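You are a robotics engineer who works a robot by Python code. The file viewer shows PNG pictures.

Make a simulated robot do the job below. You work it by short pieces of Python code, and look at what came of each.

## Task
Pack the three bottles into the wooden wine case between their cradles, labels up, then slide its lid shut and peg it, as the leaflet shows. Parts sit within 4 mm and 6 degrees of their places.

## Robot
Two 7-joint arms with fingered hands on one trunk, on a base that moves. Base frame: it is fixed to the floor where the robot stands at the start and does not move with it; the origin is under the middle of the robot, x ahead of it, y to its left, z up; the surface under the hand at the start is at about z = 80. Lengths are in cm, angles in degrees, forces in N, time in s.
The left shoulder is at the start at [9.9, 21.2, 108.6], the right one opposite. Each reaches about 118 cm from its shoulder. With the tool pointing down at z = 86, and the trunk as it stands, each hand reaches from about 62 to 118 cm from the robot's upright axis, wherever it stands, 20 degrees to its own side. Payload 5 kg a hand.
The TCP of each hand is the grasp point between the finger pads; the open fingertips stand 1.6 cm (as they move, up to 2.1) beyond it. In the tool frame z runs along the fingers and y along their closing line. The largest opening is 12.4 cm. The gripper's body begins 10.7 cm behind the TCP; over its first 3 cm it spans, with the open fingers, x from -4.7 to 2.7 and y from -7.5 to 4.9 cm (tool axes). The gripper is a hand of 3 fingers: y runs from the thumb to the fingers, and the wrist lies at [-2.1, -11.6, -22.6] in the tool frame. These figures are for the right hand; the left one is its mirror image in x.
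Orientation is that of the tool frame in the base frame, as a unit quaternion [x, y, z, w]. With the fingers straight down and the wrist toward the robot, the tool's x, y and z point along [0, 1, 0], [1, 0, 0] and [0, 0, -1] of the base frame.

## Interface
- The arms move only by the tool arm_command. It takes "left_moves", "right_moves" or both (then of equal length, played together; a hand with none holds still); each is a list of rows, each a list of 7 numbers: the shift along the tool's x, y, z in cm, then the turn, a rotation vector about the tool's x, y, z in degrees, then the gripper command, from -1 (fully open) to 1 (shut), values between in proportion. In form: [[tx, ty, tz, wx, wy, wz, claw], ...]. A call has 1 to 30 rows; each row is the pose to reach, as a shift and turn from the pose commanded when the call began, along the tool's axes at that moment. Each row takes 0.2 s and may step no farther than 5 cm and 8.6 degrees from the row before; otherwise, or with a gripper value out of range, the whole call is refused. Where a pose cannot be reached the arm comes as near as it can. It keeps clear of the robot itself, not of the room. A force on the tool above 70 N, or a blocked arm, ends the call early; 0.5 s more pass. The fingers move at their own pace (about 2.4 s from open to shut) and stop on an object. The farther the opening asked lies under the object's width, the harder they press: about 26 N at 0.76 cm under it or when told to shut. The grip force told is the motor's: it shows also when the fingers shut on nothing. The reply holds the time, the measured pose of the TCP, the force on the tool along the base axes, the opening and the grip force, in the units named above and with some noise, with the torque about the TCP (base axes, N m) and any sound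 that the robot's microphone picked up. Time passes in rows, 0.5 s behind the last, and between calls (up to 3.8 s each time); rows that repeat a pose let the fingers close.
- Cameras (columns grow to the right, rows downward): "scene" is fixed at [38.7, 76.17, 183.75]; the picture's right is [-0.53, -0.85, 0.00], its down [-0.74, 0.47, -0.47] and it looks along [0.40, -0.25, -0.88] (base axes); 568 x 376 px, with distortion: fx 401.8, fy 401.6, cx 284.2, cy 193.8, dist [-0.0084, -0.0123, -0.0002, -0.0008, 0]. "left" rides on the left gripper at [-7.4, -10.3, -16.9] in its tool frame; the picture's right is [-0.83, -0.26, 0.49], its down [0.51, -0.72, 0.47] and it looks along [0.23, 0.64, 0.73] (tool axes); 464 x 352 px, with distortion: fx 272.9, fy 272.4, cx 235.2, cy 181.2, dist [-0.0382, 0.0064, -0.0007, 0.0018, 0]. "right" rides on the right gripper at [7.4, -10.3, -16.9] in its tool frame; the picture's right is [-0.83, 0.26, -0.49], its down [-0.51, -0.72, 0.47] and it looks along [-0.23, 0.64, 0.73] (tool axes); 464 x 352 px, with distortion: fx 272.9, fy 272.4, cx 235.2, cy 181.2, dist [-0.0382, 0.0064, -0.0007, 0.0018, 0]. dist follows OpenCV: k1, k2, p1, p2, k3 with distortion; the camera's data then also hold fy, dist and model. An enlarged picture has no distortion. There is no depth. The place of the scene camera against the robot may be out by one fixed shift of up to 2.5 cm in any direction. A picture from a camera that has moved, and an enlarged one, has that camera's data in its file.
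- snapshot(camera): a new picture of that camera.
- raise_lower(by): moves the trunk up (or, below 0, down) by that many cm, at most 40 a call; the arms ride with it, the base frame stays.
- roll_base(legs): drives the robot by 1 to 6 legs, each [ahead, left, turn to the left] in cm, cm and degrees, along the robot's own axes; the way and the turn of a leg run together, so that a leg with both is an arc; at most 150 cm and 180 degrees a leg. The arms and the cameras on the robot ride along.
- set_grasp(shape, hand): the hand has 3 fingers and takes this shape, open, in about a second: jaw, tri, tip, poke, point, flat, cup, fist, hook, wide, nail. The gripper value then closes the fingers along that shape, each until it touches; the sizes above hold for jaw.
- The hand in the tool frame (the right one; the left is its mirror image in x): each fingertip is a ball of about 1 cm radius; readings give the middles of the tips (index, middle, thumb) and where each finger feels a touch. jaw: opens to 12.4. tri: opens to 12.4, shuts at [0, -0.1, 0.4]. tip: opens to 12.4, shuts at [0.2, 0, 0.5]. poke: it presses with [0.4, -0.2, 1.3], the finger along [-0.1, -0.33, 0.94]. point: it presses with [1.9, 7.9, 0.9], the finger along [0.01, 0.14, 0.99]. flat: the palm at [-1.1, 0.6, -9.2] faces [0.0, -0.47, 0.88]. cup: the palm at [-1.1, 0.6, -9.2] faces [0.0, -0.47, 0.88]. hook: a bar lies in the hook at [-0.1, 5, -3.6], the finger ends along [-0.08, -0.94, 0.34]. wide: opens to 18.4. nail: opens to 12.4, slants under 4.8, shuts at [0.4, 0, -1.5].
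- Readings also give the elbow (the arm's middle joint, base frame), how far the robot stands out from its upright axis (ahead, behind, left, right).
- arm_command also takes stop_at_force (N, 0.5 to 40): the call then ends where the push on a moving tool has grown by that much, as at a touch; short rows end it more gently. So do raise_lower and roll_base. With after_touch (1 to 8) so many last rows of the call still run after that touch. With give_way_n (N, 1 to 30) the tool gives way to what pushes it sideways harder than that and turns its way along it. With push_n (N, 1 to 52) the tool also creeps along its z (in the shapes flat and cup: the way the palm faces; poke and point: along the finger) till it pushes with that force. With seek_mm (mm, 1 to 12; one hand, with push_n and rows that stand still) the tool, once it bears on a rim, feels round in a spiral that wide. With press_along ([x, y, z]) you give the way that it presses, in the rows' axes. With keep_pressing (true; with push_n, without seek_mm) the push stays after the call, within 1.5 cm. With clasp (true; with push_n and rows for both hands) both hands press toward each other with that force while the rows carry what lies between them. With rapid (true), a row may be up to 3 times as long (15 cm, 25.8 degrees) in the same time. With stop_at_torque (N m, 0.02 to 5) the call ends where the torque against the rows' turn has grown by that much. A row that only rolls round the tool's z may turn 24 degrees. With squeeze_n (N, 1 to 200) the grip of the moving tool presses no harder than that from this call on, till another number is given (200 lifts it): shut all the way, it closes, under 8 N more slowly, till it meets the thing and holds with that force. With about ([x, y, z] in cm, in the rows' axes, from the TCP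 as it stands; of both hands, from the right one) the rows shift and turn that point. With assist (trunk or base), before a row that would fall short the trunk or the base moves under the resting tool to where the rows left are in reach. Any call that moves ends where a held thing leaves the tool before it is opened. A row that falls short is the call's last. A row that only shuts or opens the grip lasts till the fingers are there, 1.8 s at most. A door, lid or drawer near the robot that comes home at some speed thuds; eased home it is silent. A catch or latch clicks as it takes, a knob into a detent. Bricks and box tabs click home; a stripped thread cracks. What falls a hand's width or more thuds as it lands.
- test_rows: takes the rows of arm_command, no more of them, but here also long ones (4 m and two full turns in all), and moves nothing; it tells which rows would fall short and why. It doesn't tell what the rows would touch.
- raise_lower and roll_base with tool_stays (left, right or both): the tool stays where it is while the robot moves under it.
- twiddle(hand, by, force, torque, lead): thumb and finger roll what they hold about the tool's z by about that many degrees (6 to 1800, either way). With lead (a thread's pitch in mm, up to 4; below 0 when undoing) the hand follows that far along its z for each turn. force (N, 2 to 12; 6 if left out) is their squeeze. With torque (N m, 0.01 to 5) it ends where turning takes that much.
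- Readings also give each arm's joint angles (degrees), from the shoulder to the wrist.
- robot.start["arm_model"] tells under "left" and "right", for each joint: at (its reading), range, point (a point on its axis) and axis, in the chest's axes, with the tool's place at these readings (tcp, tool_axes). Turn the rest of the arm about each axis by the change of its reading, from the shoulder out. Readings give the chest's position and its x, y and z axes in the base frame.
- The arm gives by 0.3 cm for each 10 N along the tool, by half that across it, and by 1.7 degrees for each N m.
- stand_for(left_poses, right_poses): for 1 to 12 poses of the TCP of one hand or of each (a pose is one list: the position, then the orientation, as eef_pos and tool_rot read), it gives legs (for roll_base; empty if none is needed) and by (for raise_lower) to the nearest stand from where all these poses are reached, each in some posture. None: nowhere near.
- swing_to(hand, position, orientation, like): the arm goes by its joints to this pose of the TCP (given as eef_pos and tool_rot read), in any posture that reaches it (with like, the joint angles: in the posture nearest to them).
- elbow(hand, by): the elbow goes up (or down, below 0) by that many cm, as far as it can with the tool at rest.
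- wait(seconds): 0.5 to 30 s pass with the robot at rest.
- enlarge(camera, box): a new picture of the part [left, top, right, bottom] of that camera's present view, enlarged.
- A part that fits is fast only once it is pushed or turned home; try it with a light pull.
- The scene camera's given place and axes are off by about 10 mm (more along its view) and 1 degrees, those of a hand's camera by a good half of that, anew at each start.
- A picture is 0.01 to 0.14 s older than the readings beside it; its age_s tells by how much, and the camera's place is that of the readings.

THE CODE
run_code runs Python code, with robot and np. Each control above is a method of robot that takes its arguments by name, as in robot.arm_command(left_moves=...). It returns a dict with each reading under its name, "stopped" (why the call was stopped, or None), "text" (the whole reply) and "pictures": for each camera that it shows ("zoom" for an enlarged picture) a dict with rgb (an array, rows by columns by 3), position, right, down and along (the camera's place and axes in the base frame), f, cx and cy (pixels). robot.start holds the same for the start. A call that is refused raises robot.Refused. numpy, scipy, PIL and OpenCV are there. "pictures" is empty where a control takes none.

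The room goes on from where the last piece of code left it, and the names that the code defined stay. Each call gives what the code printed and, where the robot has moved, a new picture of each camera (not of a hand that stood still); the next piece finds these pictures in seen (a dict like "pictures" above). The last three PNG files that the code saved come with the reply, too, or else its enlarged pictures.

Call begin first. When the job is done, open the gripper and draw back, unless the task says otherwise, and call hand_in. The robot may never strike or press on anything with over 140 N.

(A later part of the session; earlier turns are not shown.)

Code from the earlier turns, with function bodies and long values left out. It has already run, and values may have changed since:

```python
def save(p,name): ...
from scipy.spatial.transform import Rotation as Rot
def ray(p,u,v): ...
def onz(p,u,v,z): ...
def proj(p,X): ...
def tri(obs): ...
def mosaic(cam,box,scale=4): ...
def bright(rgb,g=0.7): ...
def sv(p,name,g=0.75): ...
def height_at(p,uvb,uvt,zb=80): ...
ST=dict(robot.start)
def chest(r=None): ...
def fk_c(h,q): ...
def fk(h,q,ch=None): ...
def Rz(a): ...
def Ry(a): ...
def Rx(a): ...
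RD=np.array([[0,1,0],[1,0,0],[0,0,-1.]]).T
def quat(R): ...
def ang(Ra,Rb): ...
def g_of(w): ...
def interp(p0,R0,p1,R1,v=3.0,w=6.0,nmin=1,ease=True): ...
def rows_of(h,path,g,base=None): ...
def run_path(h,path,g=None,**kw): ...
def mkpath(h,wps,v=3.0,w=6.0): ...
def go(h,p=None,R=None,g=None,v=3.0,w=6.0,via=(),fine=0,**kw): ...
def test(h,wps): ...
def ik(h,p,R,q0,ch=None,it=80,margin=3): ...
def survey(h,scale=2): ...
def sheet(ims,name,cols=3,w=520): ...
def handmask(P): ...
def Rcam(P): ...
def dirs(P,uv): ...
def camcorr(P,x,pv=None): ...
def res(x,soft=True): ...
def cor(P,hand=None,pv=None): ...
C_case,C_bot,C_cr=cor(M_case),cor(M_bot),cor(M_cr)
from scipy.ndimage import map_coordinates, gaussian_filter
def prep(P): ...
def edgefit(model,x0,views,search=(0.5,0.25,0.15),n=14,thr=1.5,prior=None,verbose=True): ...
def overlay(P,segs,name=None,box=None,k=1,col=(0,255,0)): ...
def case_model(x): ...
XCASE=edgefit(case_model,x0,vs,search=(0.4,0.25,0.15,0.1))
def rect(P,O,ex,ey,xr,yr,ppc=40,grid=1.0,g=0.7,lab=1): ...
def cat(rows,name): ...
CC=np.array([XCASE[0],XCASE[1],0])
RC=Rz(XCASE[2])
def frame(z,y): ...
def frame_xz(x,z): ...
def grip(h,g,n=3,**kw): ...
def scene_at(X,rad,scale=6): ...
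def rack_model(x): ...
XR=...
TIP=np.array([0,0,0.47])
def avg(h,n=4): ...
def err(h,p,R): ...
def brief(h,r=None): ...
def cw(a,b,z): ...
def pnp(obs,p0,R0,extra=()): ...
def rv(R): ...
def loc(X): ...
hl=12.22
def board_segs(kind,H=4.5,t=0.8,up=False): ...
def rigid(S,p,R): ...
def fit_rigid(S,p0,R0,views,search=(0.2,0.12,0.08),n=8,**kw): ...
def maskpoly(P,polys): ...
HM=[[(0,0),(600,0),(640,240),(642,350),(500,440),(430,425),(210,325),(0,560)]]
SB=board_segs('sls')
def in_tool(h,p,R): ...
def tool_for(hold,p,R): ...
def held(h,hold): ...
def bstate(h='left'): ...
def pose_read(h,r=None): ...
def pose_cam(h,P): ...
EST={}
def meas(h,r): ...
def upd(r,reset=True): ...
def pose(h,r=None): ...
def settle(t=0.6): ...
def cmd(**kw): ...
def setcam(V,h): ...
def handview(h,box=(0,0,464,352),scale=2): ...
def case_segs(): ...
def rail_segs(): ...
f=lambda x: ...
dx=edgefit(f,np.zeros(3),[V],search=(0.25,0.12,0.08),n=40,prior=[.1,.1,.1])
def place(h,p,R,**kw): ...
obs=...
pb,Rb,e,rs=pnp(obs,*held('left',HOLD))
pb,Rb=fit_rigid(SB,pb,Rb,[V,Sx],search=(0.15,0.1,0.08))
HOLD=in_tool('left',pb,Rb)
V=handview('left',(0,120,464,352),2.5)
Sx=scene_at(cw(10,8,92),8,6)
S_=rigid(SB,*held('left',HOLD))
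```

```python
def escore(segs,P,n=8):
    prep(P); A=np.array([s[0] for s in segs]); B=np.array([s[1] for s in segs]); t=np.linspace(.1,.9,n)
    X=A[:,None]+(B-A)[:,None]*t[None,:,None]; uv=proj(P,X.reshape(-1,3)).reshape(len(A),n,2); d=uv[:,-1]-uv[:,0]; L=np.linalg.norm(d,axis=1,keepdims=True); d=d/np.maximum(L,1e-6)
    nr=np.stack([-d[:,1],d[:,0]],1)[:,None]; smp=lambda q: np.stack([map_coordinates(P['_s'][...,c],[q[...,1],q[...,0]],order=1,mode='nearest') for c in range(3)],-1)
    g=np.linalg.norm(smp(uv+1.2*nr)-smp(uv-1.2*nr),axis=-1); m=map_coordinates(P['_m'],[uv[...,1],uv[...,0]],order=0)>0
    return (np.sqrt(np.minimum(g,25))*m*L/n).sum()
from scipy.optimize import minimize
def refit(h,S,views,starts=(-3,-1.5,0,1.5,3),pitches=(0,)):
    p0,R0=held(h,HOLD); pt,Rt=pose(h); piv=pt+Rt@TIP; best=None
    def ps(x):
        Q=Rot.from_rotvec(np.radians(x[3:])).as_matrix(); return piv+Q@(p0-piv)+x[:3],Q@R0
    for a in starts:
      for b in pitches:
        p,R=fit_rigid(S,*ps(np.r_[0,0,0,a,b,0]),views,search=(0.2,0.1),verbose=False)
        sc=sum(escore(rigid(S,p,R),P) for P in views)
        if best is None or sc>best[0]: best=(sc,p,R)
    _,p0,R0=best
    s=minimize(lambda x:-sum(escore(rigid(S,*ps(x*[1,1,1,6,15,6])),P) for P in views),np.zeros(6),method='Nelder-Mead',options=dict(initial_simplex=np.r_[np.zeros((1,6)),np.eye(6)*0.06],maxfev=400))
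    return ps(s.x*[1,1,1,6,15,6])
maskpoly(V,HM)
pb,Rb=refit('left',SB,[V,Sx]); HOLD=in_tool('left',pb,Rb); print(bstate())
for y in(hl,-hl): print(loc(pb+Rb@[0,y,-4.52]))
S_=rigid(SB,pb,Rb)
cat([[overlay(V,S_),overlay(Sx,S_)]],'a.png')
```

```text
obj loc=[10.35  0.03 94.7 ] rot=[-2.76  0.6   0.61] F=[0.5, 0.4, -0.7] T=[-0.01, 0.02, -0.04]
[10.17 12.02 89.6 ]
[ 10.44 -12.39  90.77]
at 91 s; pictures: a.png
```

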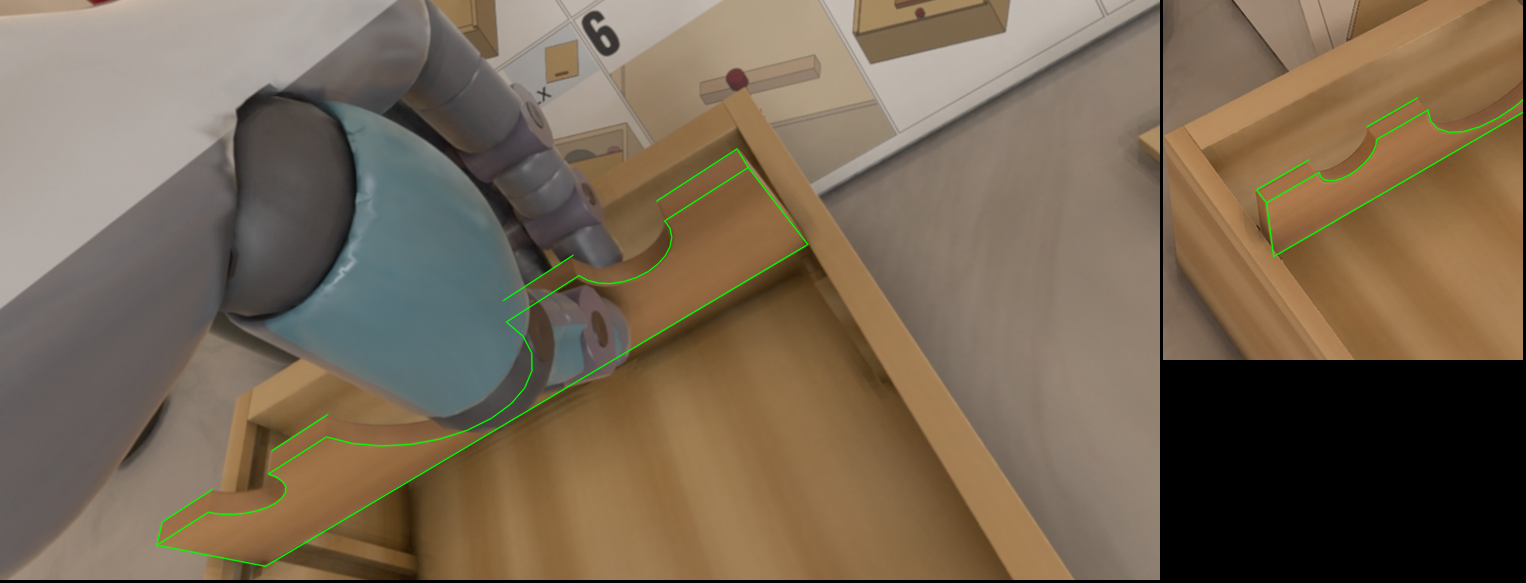

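```python
r=place('left',cw(10.36,0.05,94.3),RC,v=0.15,w=0.6,stop_at_force=3)
r=place('left',cw(10.36,0.0,92.3),RC,v=0.25,w=0.6,stop_at_force=3)
V=handview('left',(0,120,464,352),2.5); Sx=scene_at(cw(10,8,90),8,6)
S_=rigid(SB,*held('left',HOLD))
cat([[overlay(V,S_),overlay(Sx,S_)]],'a.png')
```

```text
obj loc=[10.4   0.07 94.27] rot=[-0.12 -0.04 -0.27] F=[0.2, -0.7, -1.1] T=[-0.01, -0.02, 0.0]
obj loc=[10.36  0.   92.3 ] rot=[-0.09 -0.03  0.24] F=[-0.2, -0.1, -1.1] T=[0.02, -0.02, 0.0]
at 95 s; pictures: scene, left, a.png
```

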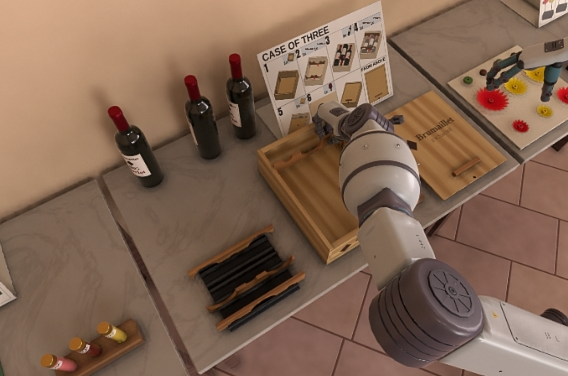

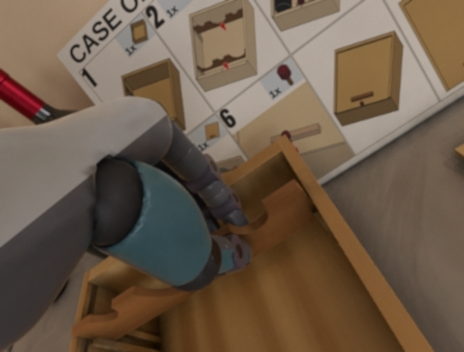

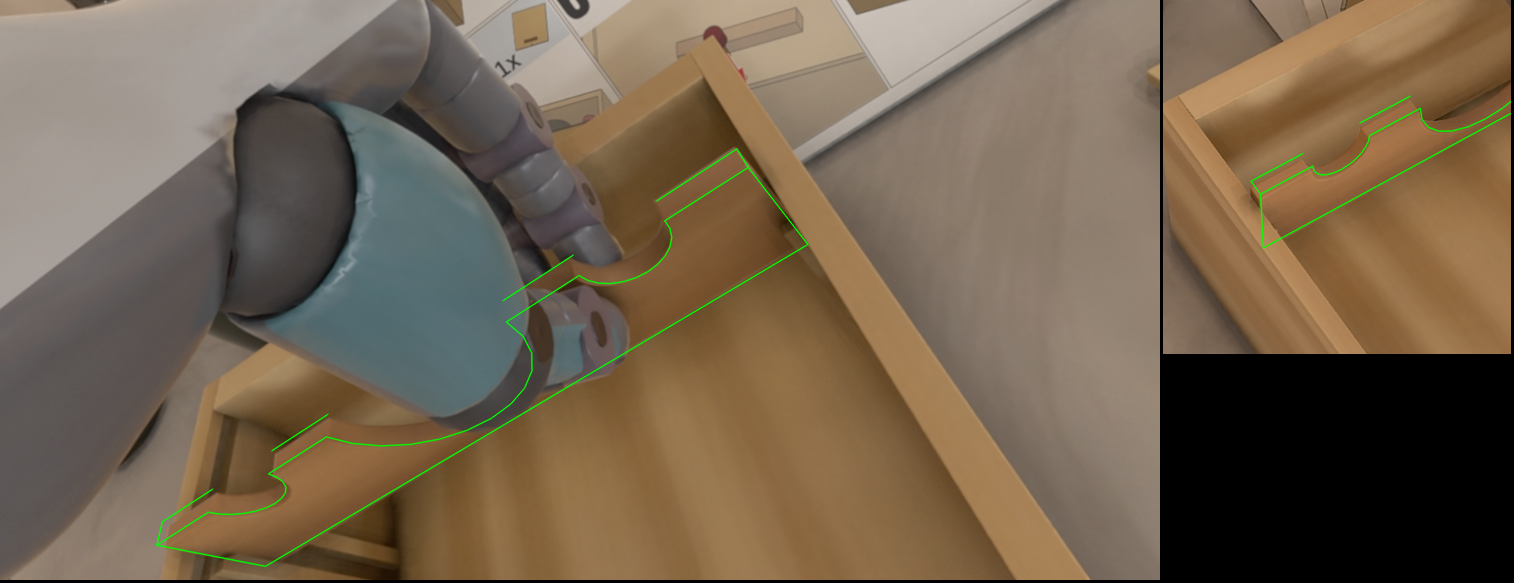

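```python
def about(h,piv,Q,d=(0,0,0)):
    p,R=pose(h); return np.array(piv)+Q@(p-piv)+np.array(d,float),Q@R
def tipmid(h): p,R=pose(h); return p+R@TIP
r=place('left',cw(10.36,0.0,90.0),RC,v=0.4,stop_at_force=4)
p,R=about('left',tipmid('left'),Ry(-7),(0,0,-1.2)); r=go('left',p,R,v=0.3,w=1.2,stop_at_force=6); print(brief('left'))
p,R=pose('left'); r=go('left',p+[0,0,-3.6],R,v=0.25,stop_at_force=6); print(brief('left')); print(loc(tipmid('left')),bstate())
V=handview('left',(0,60,464,352),2.2); sv(V,'a.png')
```

```text
obj loc=[10.37  0.01 89.99] rot=[-0.14 -0.08 -0.19] F=[2.5, -0.6, 0.3] T=[-0.01, 0.02, 0.03]
left p=[91.13 29.82 87.74] z=[ 0.25  0.02 -0.97] y=[ 0.97 -0.03  0.25] F=[2.2, -1.8, -0.4] T=[-0.02, 0.05, 0.01] open=0.39 gf=13.9 q=[-19.8, 131.9, 43.8, 99.7, 54.0, -36.8, 73.7] touch=[[-0.92, 0.58, 0.26], [1.51, 0.51, 0.42], [-0.03, -0.37, 0.46]] stop=None
left p=[91.14 29.79 84.14] z=[ 0.25  0.02 -0.97] y=[ 0.97 -0.03  0.25] F=[2.1, -2.3, 1.9] T=[-0.05, 0.02, 0.0] open=0.18 gf=14.2 q=[-23.4, 131.7, 44.3, 99.6, 48.8, -36.3, 77.5] touch=[[-0.84, 0.64, 0.43], [1.47, 0.56, 0.42], [0.02, -0.25, 0.55]] stop=None
[10.2  -5.65 83.68] obj loc=[10.21  0.01 85.27] rot=[-0.02 -6.84 -0.44] F=[2.1, -2.3, 1.9] T=[-0.05, 0.02, 0.0]
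at 103 s; pictures: scene, left, a.png
```

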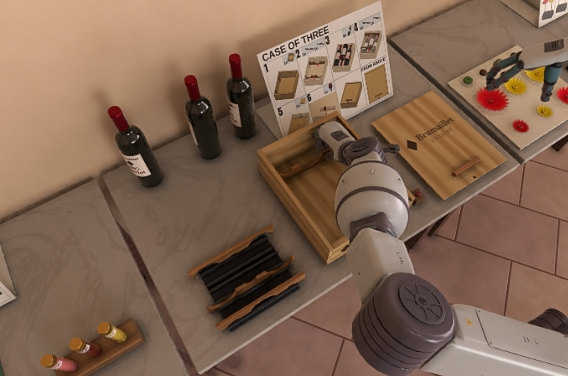

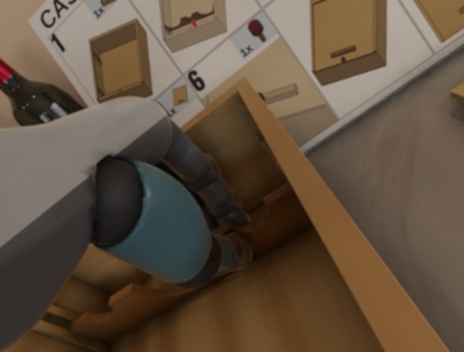

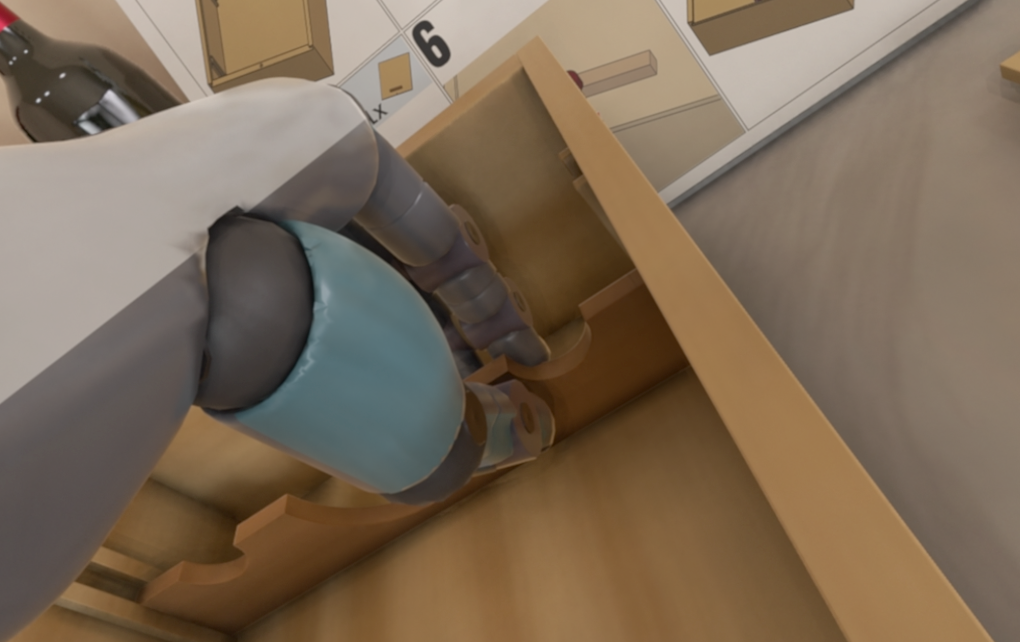

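```python
r=grip('left',g_of(1.7),3); print(brief('left'))
p,R=pose('left')
r=go('left',p+[-1.0,0,13],R,via=[(p+[-0.1,0,2.5],R)],v=1.0,stop_at_force=6); print(brief('left'))
# next: near lower cradle, gripped at its middle
Rg=Rz(XR[5])@Ry(6)@RD
tgt=np.array([XR[2],XR[4],85.2])+Rz(XR[5])@[0,-3.2,-1.7]
pg=tgt-Rg@TIP
r=go('left',pg+[0,0,4],Rg,g=g_of(2.2),via=[(pg+[2,-5,15],Rg)]); print(brief('left'))
Sx=scene_at(cw(2,0,86),22,5)
XC2=edgefit(lambda x:rigid(case_segs(),CC+[x[0],x[1],0],RC@Rz(x[2])),np.zeros(3),[Sx],search=(0.4,0.2,0.1),n=30)
XC1=edgefit(lambda x:rigid(case_segs(),CC+[x[0],x[1],0],RC@Rz(x[2])),np.zeros(3),[dict(C_case,mask=False)],search=(0.4,0.2,0.1),n=30)
overlay(Sx,rigid(SB,cw(10.36,0,85.55),RC),'a.png');
```

```text
left p=[91.14 29.82 84.14] z=[ 0.25  0.02 -0.97] y=[ 0.97 -0.03  0.25] F=[0.31, -0.41, 0.64] T=[-0.01, -0.06, 0.04] open=1.66 gf=0.0 q=[-23.5, 131.6, 44.4, 99.8, 48.5, -36.3, 77.7] touch=[None, [1.77, 6.38, -3.52], None] stop=None
left p=[90.17 29.94 97.14] z=[ 0.25  0.02 -0.97] y=[ 0.97 -0.03  0.25] F=[-0.3, 0.4, -0.7] T=[-0.04, 0.02, -0.02] open=1.69 gf=0.0 q=[-11.4, 131.5, 43.7, 100.3, 66.3, -39.7, 63.9] touch=None stop=None
left p=[68.83 64.3  87.88] z=[-0.1   0.   -0.99] y=[ 0.99  0.01 -0.1 ] F=[0.1, -0.1, -0.1] T=[-0.04, -0.01, -0.02] open=2.06 gf=0.0 q=[9.6, 93.6, 30.9, 96.1, 88.4, -61.8, 9.8] touch=None stop=None
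n 232 med 0.23 x [-0.07  0.02 -0.08]
n 239 med 0.18 x [-0.02  0.   -0.04]
at 115 s; pictures: scene, left, a.png
```

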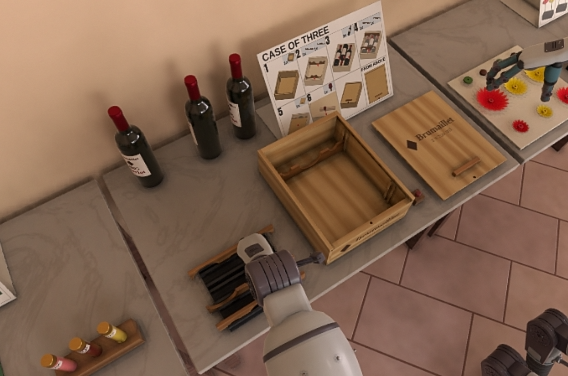

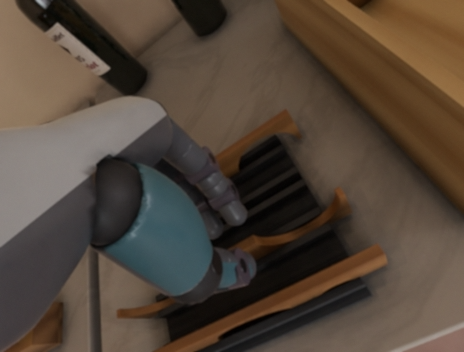

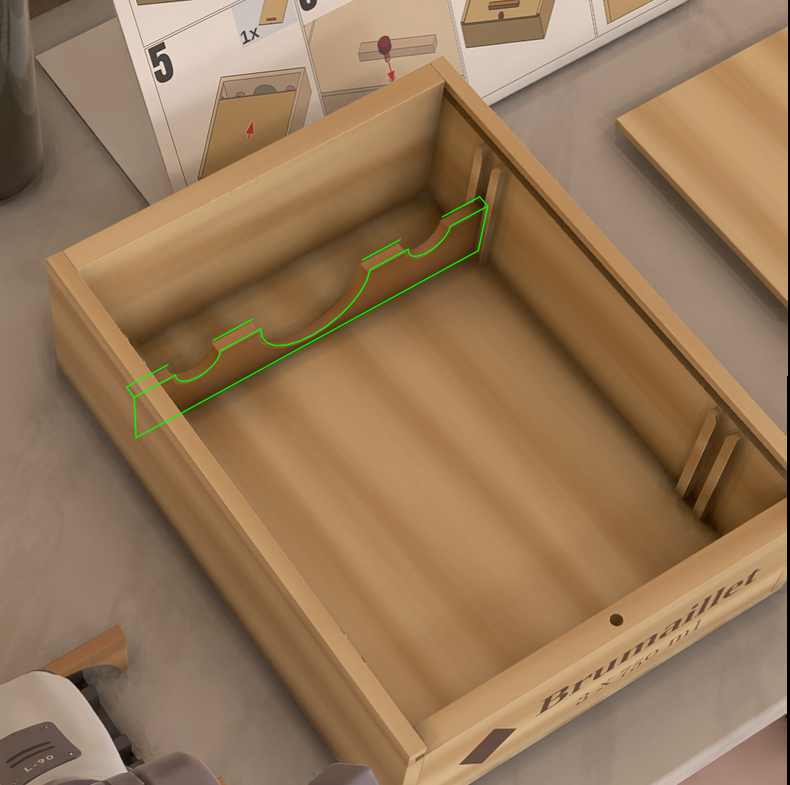

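```python
Rg=Rz(XR[5])@Ry(9)@RD
tgt=np.array([XR[2],XR[4],85.2])+Rz(XR[5])@[0,-2.8,-1.8]
pg=tgt-Rg@TIP
print(test('left',[(pg,Rg),(pg+[0,0,14],Rg),(cw(-10.3,-2.8,97),Rg),(cw(-10.3,-2.8,84),Rg)]))
r=go('left',pg+[0,0,2.8],Rg,v=1.0); print(err('left',pg+[0,0,2.8],Rg))
r=go('left',pg,Rg,v=0.6,stop_at_force=5); print(err('left',pg,Rg)); print(brief('left'))
assert not r['stopped']
r=grip('left',1.0,3,squeeze_n=14); print(brief('left'))
HOLD=in_tool('left',np.array([XR[2],XR[4],85.2]),Rz(XR[5]))
p,R=pose('left')
r=go('left',p+[0,0,3],R,v=0.8,stop_at_force=8); print(brief('left'))
assert not r['stopped'] and ST['left_opening']>0.25
r=go('left',p+[0,0,13.5],R,v=2.5)
r=place('left',cw(-10.36,0,97.5),RC,v=2.5)
V=handview('left',(0,120,464,352),2.5); maskpoly(V,HM); Sx=scene_at(cw(-10,2,94),16,4)
SB=board_segs('lsl'); S_=rigid(SB,*held('left',HOLD))
cat([[overlay(V,S_),overlay(Sx,S_)]],'a.png')
```

```text
every row is in reach
left fingertips at the last pose, as now bent (base frame): [[72.8, 31.6, 83.2], [72.8, 34.0, 83.2], [68.6, 32.4, 84.0]]
dp=[ 0.02 -0.06  0.08] dr=[-0.17 -0.1   0.21]
dp=[-0.03  0.03 -0.  ] dr=[ 0.1   0.33 -0.28]
left p=[69.14 64.91 83.86] z=[-0.16  0.   -0.99] y=[ 0.99  0.   -0.16] F=[0.2, -0.3, -0.5] T=[-0.03, 0.02, -0.02] open=2.06 gf=0.0 q=[5.0, 97.3, 28.2, 93.2, 92.0, -57.9, 8.0] touch=None stop=None
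left p=[69.16 64.92 83.89] z=[-0.16  0.   -0.99] y=[ 0.99  0.   -0.16] F=[0.27, -0.15, 0.22] T=[0.01, -0.06, -0.03] open=0.34 gf=13.9 q=[5.0, 97.2, 28.3, 93.2, 92.0, -57.9, 7.9] touch=[[-0.89, 0.47, 0.43], [1.62, 0.51, 0.61], [0.0, -0.35, 0.36]] stop=None
left p=[69.18 64.93 86.84] z=[-0.16  0.   -0.99] y=[ 0.99  0.   -0.16] F=[-0.4, 0.0, 0.2] T=[-0.03, 0.04, 0.01] open=0.34 gf=14.1 q=[7.2, 97.6, 29.1, 92.8, 92.8, -60.9, 7.7] touch=[[-0.94, 0.51, 0.5], [1.67, 0.39, 0.54], [0.06, -0.23, 0.39]] stop=None
obj loc=[-10.44   0.04  97.4 ] rot=[-0.01 -0.05 -0.03] F=[0.3, 0.4, -0.2] T=[0.03, 0.01, -0.01]
at 126 s; pictures: scene, left, a.png
```

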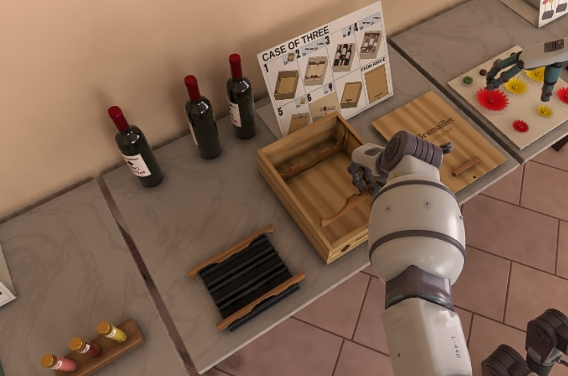

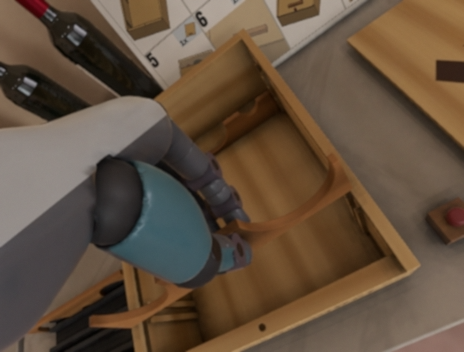

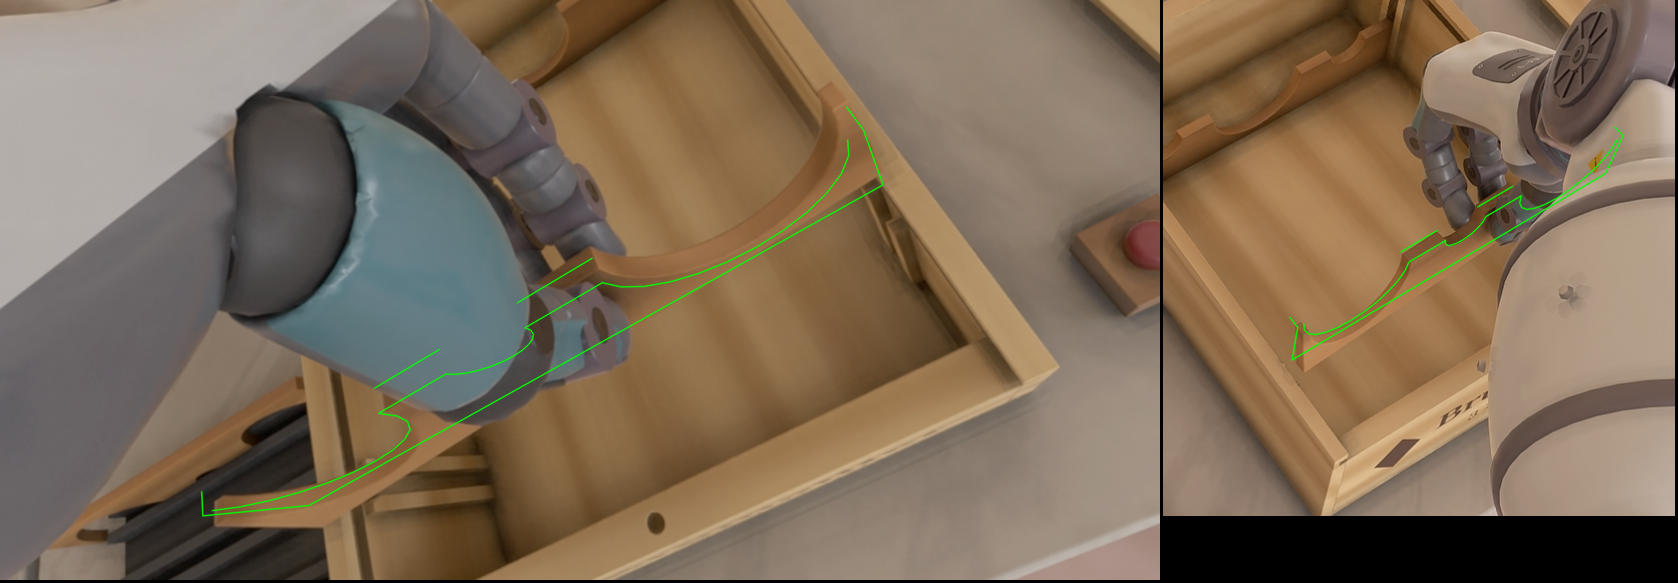

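```python
obs=[(V,(.4,-hl,0),(832,84)),(V,(-.4,-hl,0),(847,103)),(V,(-.4,-hl,-4.52),(885,181)),(V,(.4,-4.22,0),(594,250)),(V,(-.4,-4.22,0),(604,275)),(V,(.4,hl,0),(215,502)),(V,(-.4,hl,0),(215,526)),(V,(-.4,hl,-4.52),(322,526))]
pb,Rb,e,rs=pnp(obs,*held('left',HOLD)); print(loc(pb),rv(RC.T@Rb),np.abs(rs).max())
HOLD=in_tool('left',pb,Rb)
maskpoly(Sx,[[(240,20),(512,0),(512,516),(325,516),(335,255),(250,210)]])
pb,Rb=refit('left',SB,[V,Sx],starts=(-1,0,1)); HOLD=in_tool('left',pb,Rb); print(bstate())
r=place('left',cw(-10.36,-0.03,96.4),RC,v=0.5,w=1.5)
def case_off(V,S=None):
    CS=case_segs() if S is None else S
    return edgefit(lambda x: rigid(CS,CC+x[:3],RC),np.zeros(3),[V],search=(0.25,0.12,0.08),n=40,prior=[.1,.1,.1])
def look_board(h,SB,box=(0,120,464,352),at=None):
    global HOLD,V,Sx
    V=handview(h,box,2.5); maskpoly(V,[np.array(HM[0])+[0,(120-box[1])*2.5]])
    dx=case_off(V); V['position']=V['position']-dx; EST[h]=(EST[h][0]-dx,EST[h][1],0.03**2)
    Sx=scene_at(held(h,HOLD)[0]+[0,7,-2],8,6)
    pb,Rb=refit(h,SB,[V,Sx],starts=(-1.5,0,1.5)); HOLD=in_tool(h,pb,Rb); print(bstate(h))
    print('bottom corners',[loc(pb+Rb@[0,y,-4.52]) for y in(hl,-hl)])
    S_=rigid(SB,pb,Rb)+rigid(case_segs(),CC,RC); cat([[overlay(V,S_),overlay(Sx,S_)]],'a.png')
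look_board('left',SB)
```

```text
[-10.27  -0.03  97.14] [-0.92  7.7   2.63] 4.583678508034495
obj loc=[-10.26  -0.03  97.39] rot=[-2.1   7.08  2.36] F=[0.3, 0.4, -0.2] T=[0.03, 0.01, -0.01]
obj loc=[-10.23  -0.01  96.37] rot=[ 0.21 -0.02  0.33] F=[0.5, 0.4, -0.7] T=[-0.01, -0.03, -0.01]
n 99 med 0.33 x [-0.03  0.01  0.03]
obj loc=[-10.28   0.01  96.46] rot=[-0.51 -0.06  0.12] F=[0.5, 0.4, -0.7] T=[-0.01, -0.03, -0.01]
bottom corners [array([-10.3 ,  12.19,  91.83]), array([-10.25, -12.25,  92.05])]
at 129 s; pictures: scene, left, a.png
```

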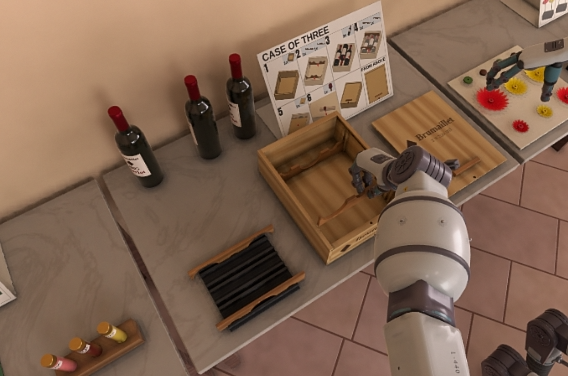

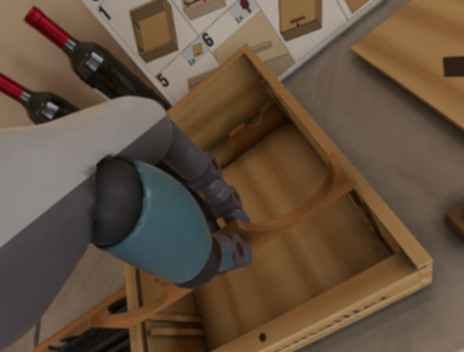

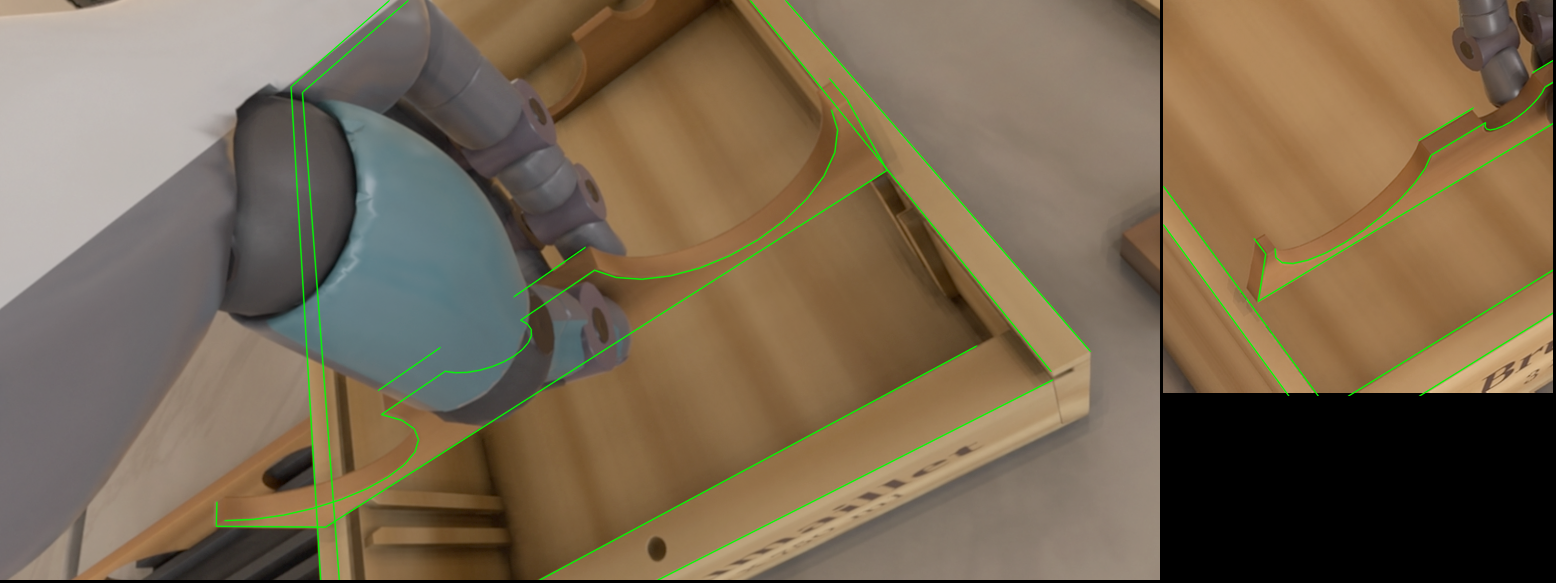

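```python
def by_corner(xc,y,z,roll,side=-1):
    R=RC@Rx(roll); return cw(xc,y,z)-R@[0,side*hl,-4.52],R
r=place('left',*by_corner(-10.36,-12.16,91.7,2),v=0.2,w=0.7,stop_at_force=3)
r=place('left',*by_corner(-10.36,-12.16,90.85,2),v=0.2,w=0.7,stop_at_force=3)
r=place('left',*by_corner(-10.36,-12.27,90.75,2),v=0.1,w=0.7,stop_at_force=3)
r=place('left',*by_corner(-10.36,-12.25,90.2,0),v=0.15,w=0.5,stop_at_force=3)
look_board('left',SB)
```

```text
obj loc=[-10.4   -0.14  96.68] rot=[ 1.73  0.02 -0.18] F=[0.0, -0.2, -0.4] T=[-0.01, 0.02, -0.01]
obj loc=[-10.34  -0.2   95.8 ] rot=[ 1.97 -0.31 -0.2 ] F=[0.2, -0.5, -0.5] T=[-0.01, -0.03, -0.02]
obj loc=[-10.38  -0.23  95.65] rot=[2.19 0.11 0.14] F=[0.6, 1.2, -0.5] T=[0.01, 0.0, -0.04]
obj loc=[-10.31  -0.    94.88] rot=[0.16 0.25 0.11] F=[-0.2, -0.6, 1.3] T=[0.0, 0.03, -0.05]
n 95 med 0.4 x [ 0.07 -0.09  0.02]
obj loc=[-10.36  -0.02  94.95] rot=[3.43 0.72 0.05] F=[-0.2, -0.6, 1.3] T=[0.0, 0.03, -0.05]
bottom corners [array([-10.43,  12.45,  91.17]), array([-10.42, -11.95,  89.71])]
at 134 s; pictures: scene, left, a.png
```

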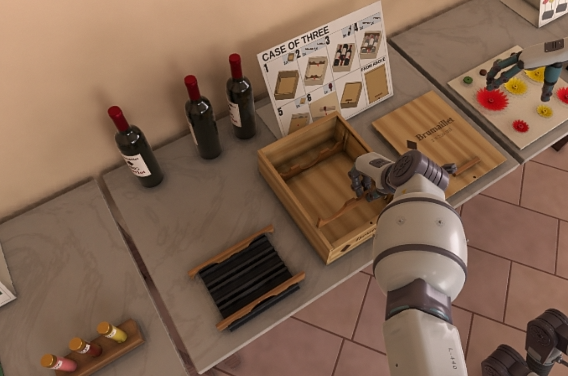

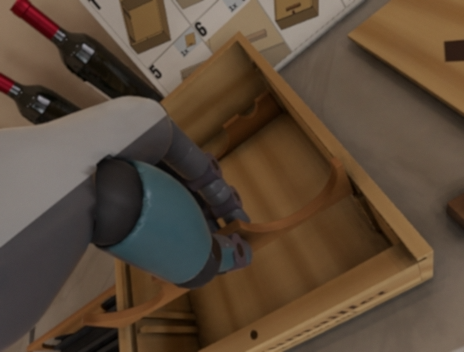

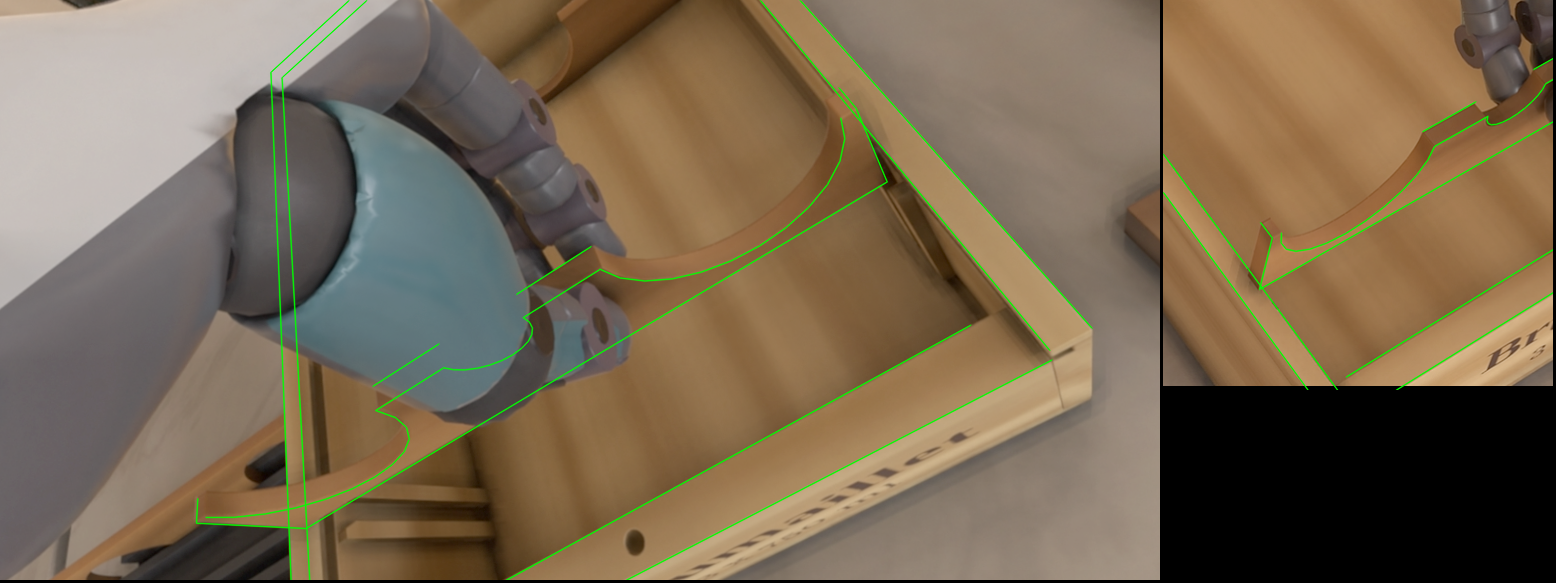

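```python
p,R=pose('left')
r=go('left',p+[0,-0.2,0.35],R,v=0.1,stop_at_force=3); print(brief('left'))
look_board('left',SB)
```

```text
left p=[70.67 32.52 93.64] z=[-0.04  0.05 -1.  ] y=[ 1.   -0.03 -0.04] F=[-0.1, 0.0, -0.2] T=[0.0, 0.02, 0.0] open=0.27 gf=14.0 q=[2.2, 119.1, 36.7, 120.1, 78.9, -55.8, 55.3] touch=[[-0.91, 0.59, 0.51], [1.47, 0.39, 0.54], [0.0, -0.35, 0.46]] stop=None
n 96 med 0.38 x [-0.09 -0.03  0.08]
obj loc=[-10.34  -0.15  95.2 ] rot=[0.74 0.41 0.25] F=[-0.1, 0.0, -0.2] T=[0.0, 0.02, 0.0]
bottom corners [array([-10.42,  12.13,  90.84]), array([-10.32, -12.31,  90.53])]
at 136 s; pictures: scene, left, a.png
```

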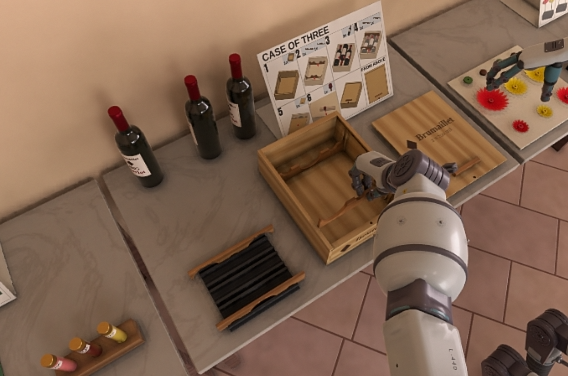

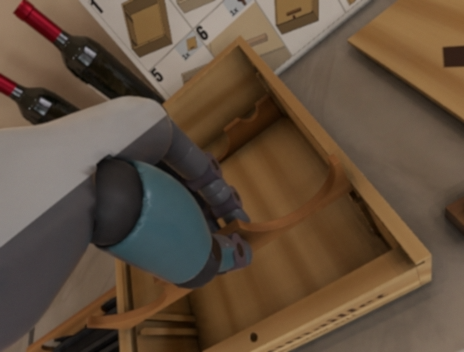

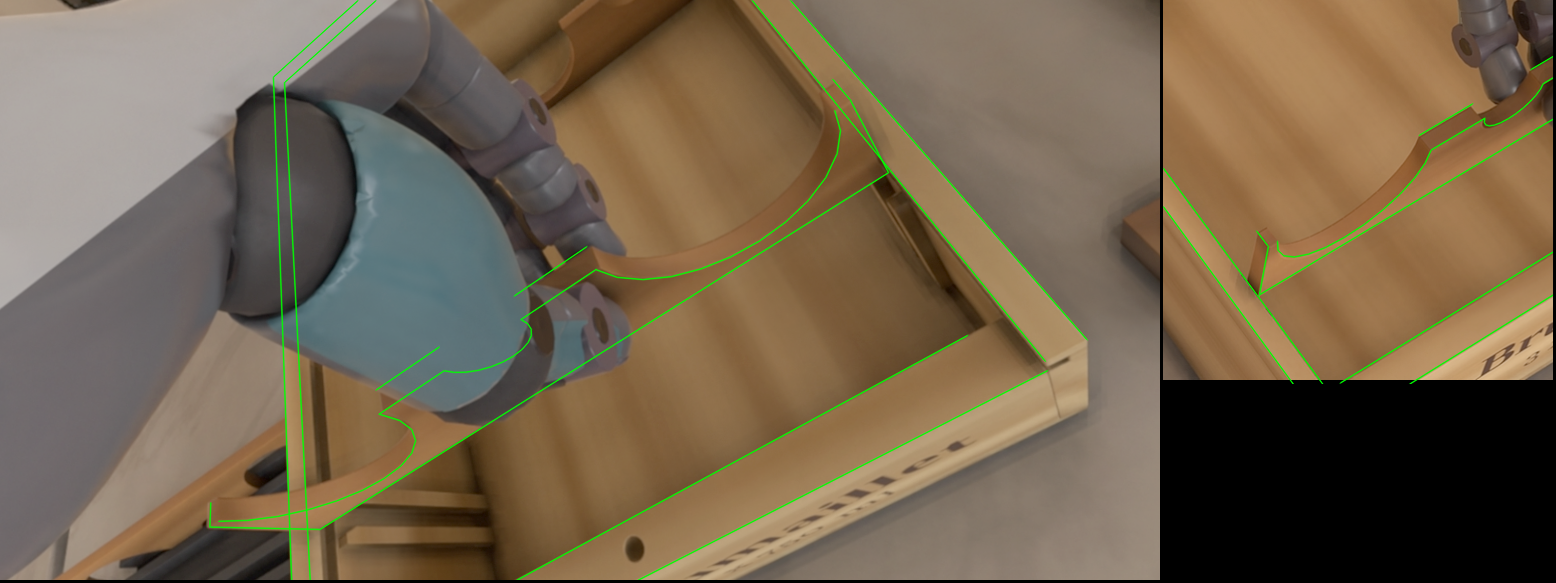

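```python
r=place('left',cw(-10.36,-0.06,94.2),RC@Rx(0.3),v=0.2,w=0.5,stop_at_force=3)
r=place('left',cw(-10.36,-0.04,92.3),RC,v=0.25,w=0.5,stop_at_force=3)
V=handview('left',(0,120,464,352),2.5); Sx=scene_at(cw(-10,8,90),8,6)
S_=rigid(SB,*held('left',HOLD)); cat([[overlay(V,S_),overlay(Sx,S_)]],'a.png'); print(brief('left'))
```

```text
obj loc=[-10.37  -0.11  94.18] rot=[ 0.49  0.22 -0.12] F=[1.1, 1.0, -0.5] T=[-0.03, 0.02, -0.03]
obj loc=[-10.39  -0.09  92.3 ] rot=[ 0.08 -0.08 -0.14] F=[-1.7, 0.8, 0.9] T=[0.0, 0.03, -0.03]
left p=[70.7  32.58 90.68] z=[-0.03  0.04 -1.  ] y=[ 1.   -0.03 -0.03] F=[-1.7, 0.8, 0.9] T=[0.0, 0.03, -0.03] open=0.28 gf=13.8 q=[0.1, 118.3, 35.4, 121.1, 74.9, -53.4, 57.6] touch=[[-0.8, 0.4, 0.39], [1.45, 0.25, 0.54], [-0.05, -0.38, 0.4]] stop=None
at 140 s; pictures: scene, left, a.png
```

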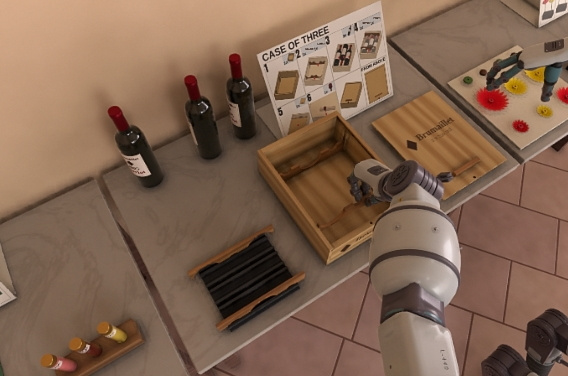

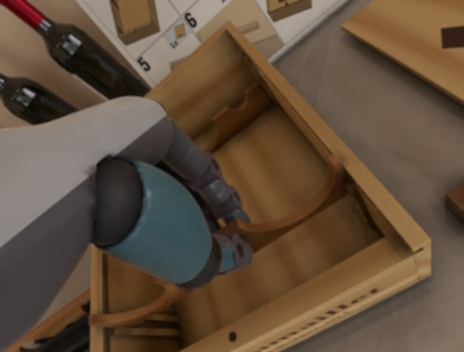

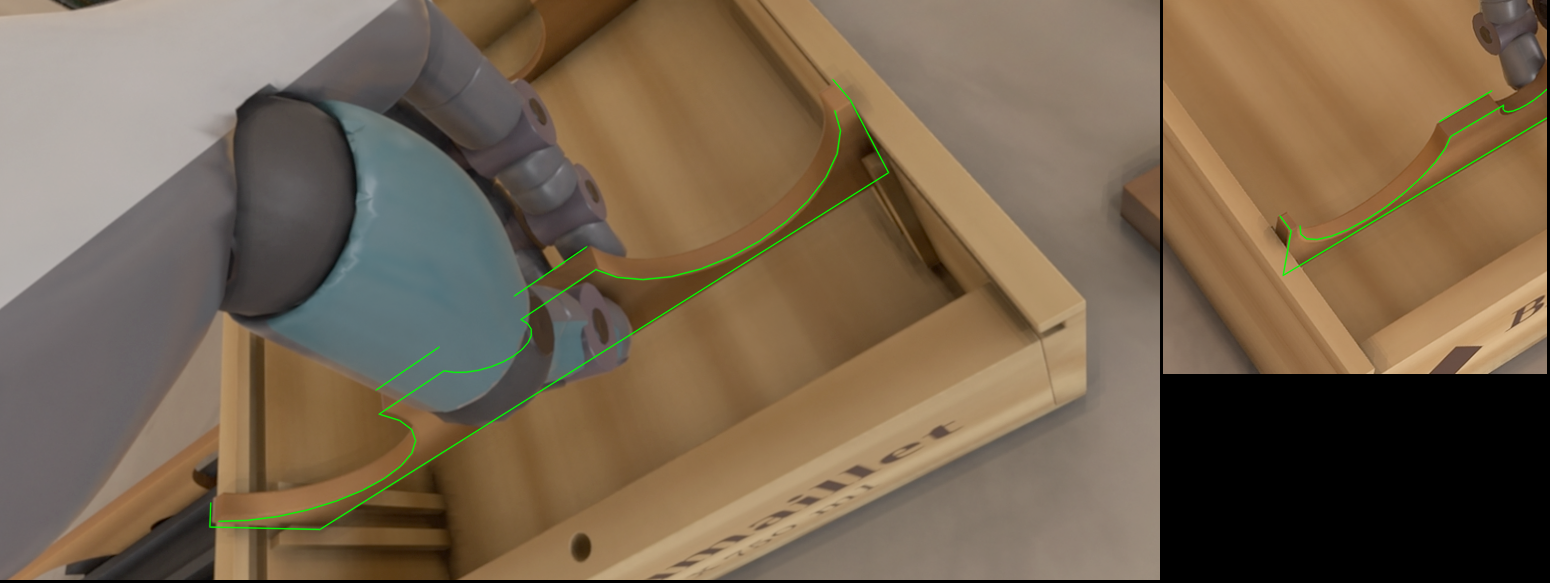

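```python
r=place('left',cw(-10.40,-0.03,89.5),RC,v=0.4,stop_at_force=4)
p,R=about('left',tipmid('left'),Ry(5),(0,0,-1.2)); r=go('left',p,R,v=0.3,w=1.2,stop_at_force=6); print(brief('left'))
p,R=pose('left'); r=go('left',p+[0,0,-3.0],R,v=0.25,stop_at_force=6); print(brief('left')); print(loc(tipmid('left')),bstate())
V=handview('left',(0,60,464,352),2.2); sv(V,'a.png')
```

```text
obj loc=[-10.45  -0.    89.49] rot=[-0.25  0.06  0.23] F=[-0.7, -0.4, -0.1] T=[-0.03, 0.0, -0.01]
left p=[70.78 32.59 86.66] z=[-0.11  0.04 -0.99] y=[ 0.99 -0.03 -0.12] F=[-0.9, -2.0, 1.2] T=[-0.03, -0.04, -0.08] open=0.15 gf=14.1 q=[-4.4, 120.3, 35.4, 118.5, 77.7, -52.5, 56.3] touch=[[-0.78, 0.4, 0.49], [1.5, 0.25, 0.48], [0.01, -0.52, 0.32]] stop=None
   * stopped in row 14 (left hand) the force on the tool changed by as much as was asked; the commanded pose now lies on the row's line, as far along as the tool got
STOPPED: stopped in row 14 (left hand): the force on the tool changed by as much as was asked; the commanded pose now lies on the row's line, as far along as the tool got
left p=[70.64 32.62 83.92] z=[-0.11  0.04 -0.99] y=[ 0.99 -0.02 -0.12] F=[0.6, 0.4, -0.2] T=[-0.02, -0.04, 0.0] open=0.3 gf=13.8 q=[-6.7, 120.5, 34.4, 118.8, 74.3, -50.5, 58.8] touch=[[-0.89, 0.34, 0.52], [1.6, 0.29, 0.52], [-0.01, -0.54, 0.29]] stop=stopped in row 14 (left hand): the force on the tool changed by as much as was asked; the commanded pose now lies on the row's line, as far along as the tool got
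[-10.44  -2.64  83.45] obj loc=[-10.34  -0.05  85.53] rot=[-0.08  4.77  0.45] F=[0.6, 0.4, -0.2] T=[-0.02, -0.04, 0.0]
at 148 s; pictures: scene, left, a.png
```

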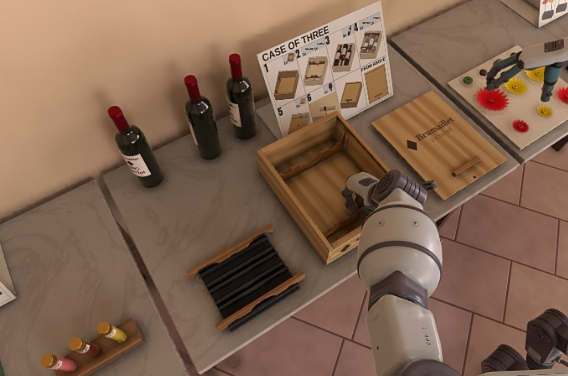

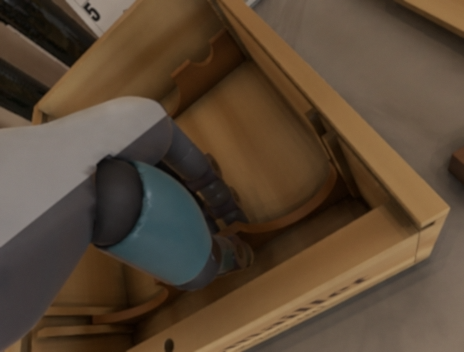

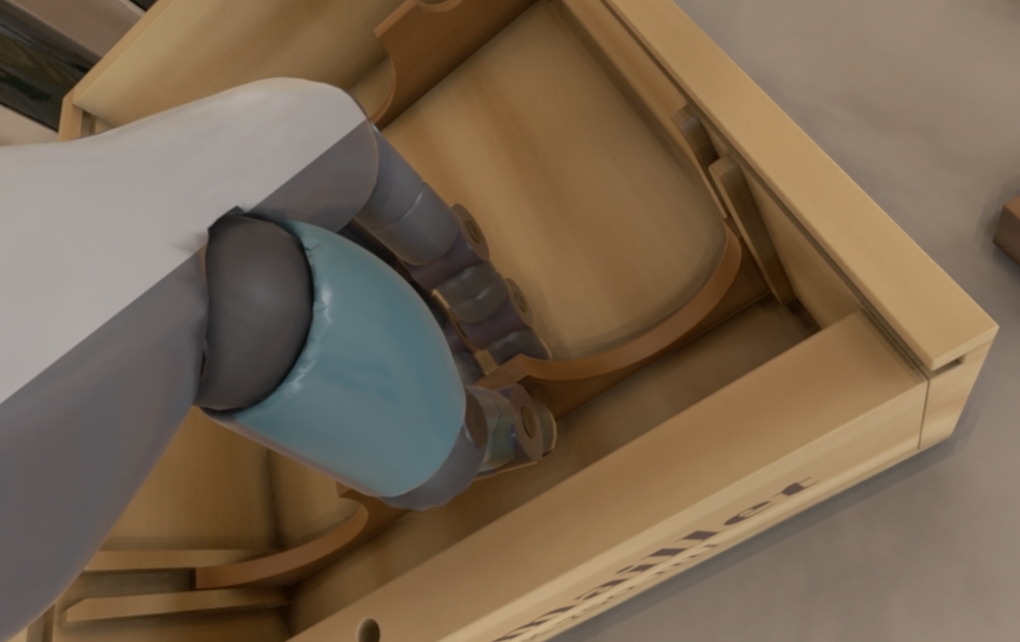

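```python
r=grip('left',g_of(1.7),3); print(brief('left'))
p,R=pose('left')
r=go('left',p+[0.5,0,14],R,via=[(p+[0.1,0,2.5],R)],v=1.0,stop_at_force=6); print(brief('left'))
assert not r['stopped']
Rv=Rz(-5)@Ry(-35)@RD
print(test('left',[((92,88,96),Rv)]))
r=go('left',(92,86,97),Rv,via=[((80,62,103),Rv)]); print(brief('left'))
B1=handview('left',(200,0,464,300),3)
Sx=scene_at(cw(0,0,86),22,4)
S_=rigid(board_segs('sls'),cw(10.36,0,85.55),RC)+rigid(board_segs('lsl'),cw(-10.36,0,85.55),RC)+rigid(case_segs(),CC,RC)
cat([[bright(B1['rgb']),overlay(Sx,S_)]],'a.png')
```

```text
left p=[70.66 32.63 83.93] z=[-0.12  0.04 -0.99] y=[ 0.99 -0.02 -0.12] F=[0.06, 0.04, 0.41] T=[0.01, -0.05, -0.01] open=1.85 gf=0.1 q=[-6.8, 120.6, 34.4, 118.8, 74.3, -50.6, 58.8] touch=None stop=None
left p=[71.14 32.58 97.97] z=[-0.12  0.04 -0.99] y=[ 0.99 -0.02 -0.12] F=[0.7, 0.4, 0.3] T=[-0.02, 0.0, 0.03] open=1.84 gf=0.0 q=[4.3, 121.8, 38.4, 115.0, 90.5, -59.4, 47.9] touch=None stop=None
left hand would fall short: row 1 (row 1: joint 5 at its end (1 is at the shoulder); short by 0.7 cm and 0.0 degrees; the last pose is in reach with the trunk moved by -5.0 cm; with assist the robot looks for a place from which the rows are in reach)
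left fingertips at the last pose, as now bent (base frame): [[94.0, 87.0, 96.5], [94.2, 89.4, 96.6], [91.0, 88.1, 94.6]]
left p=[92.09 85.67 97.05] z=[ 0.57 -0.05 -0.82] y=[ 0.82 -0.07  0.57] F=[-0.5, -0.7, 0.4] T=[0.01, 0.0, -0.03] open=1.79 gf=0.1 q=[-48.8, 117.6, 85.4, 28.1, 153.3, -43.6, -67.7] touch=None stop=None
at 162 s; pictures: scene, left, a.png
```

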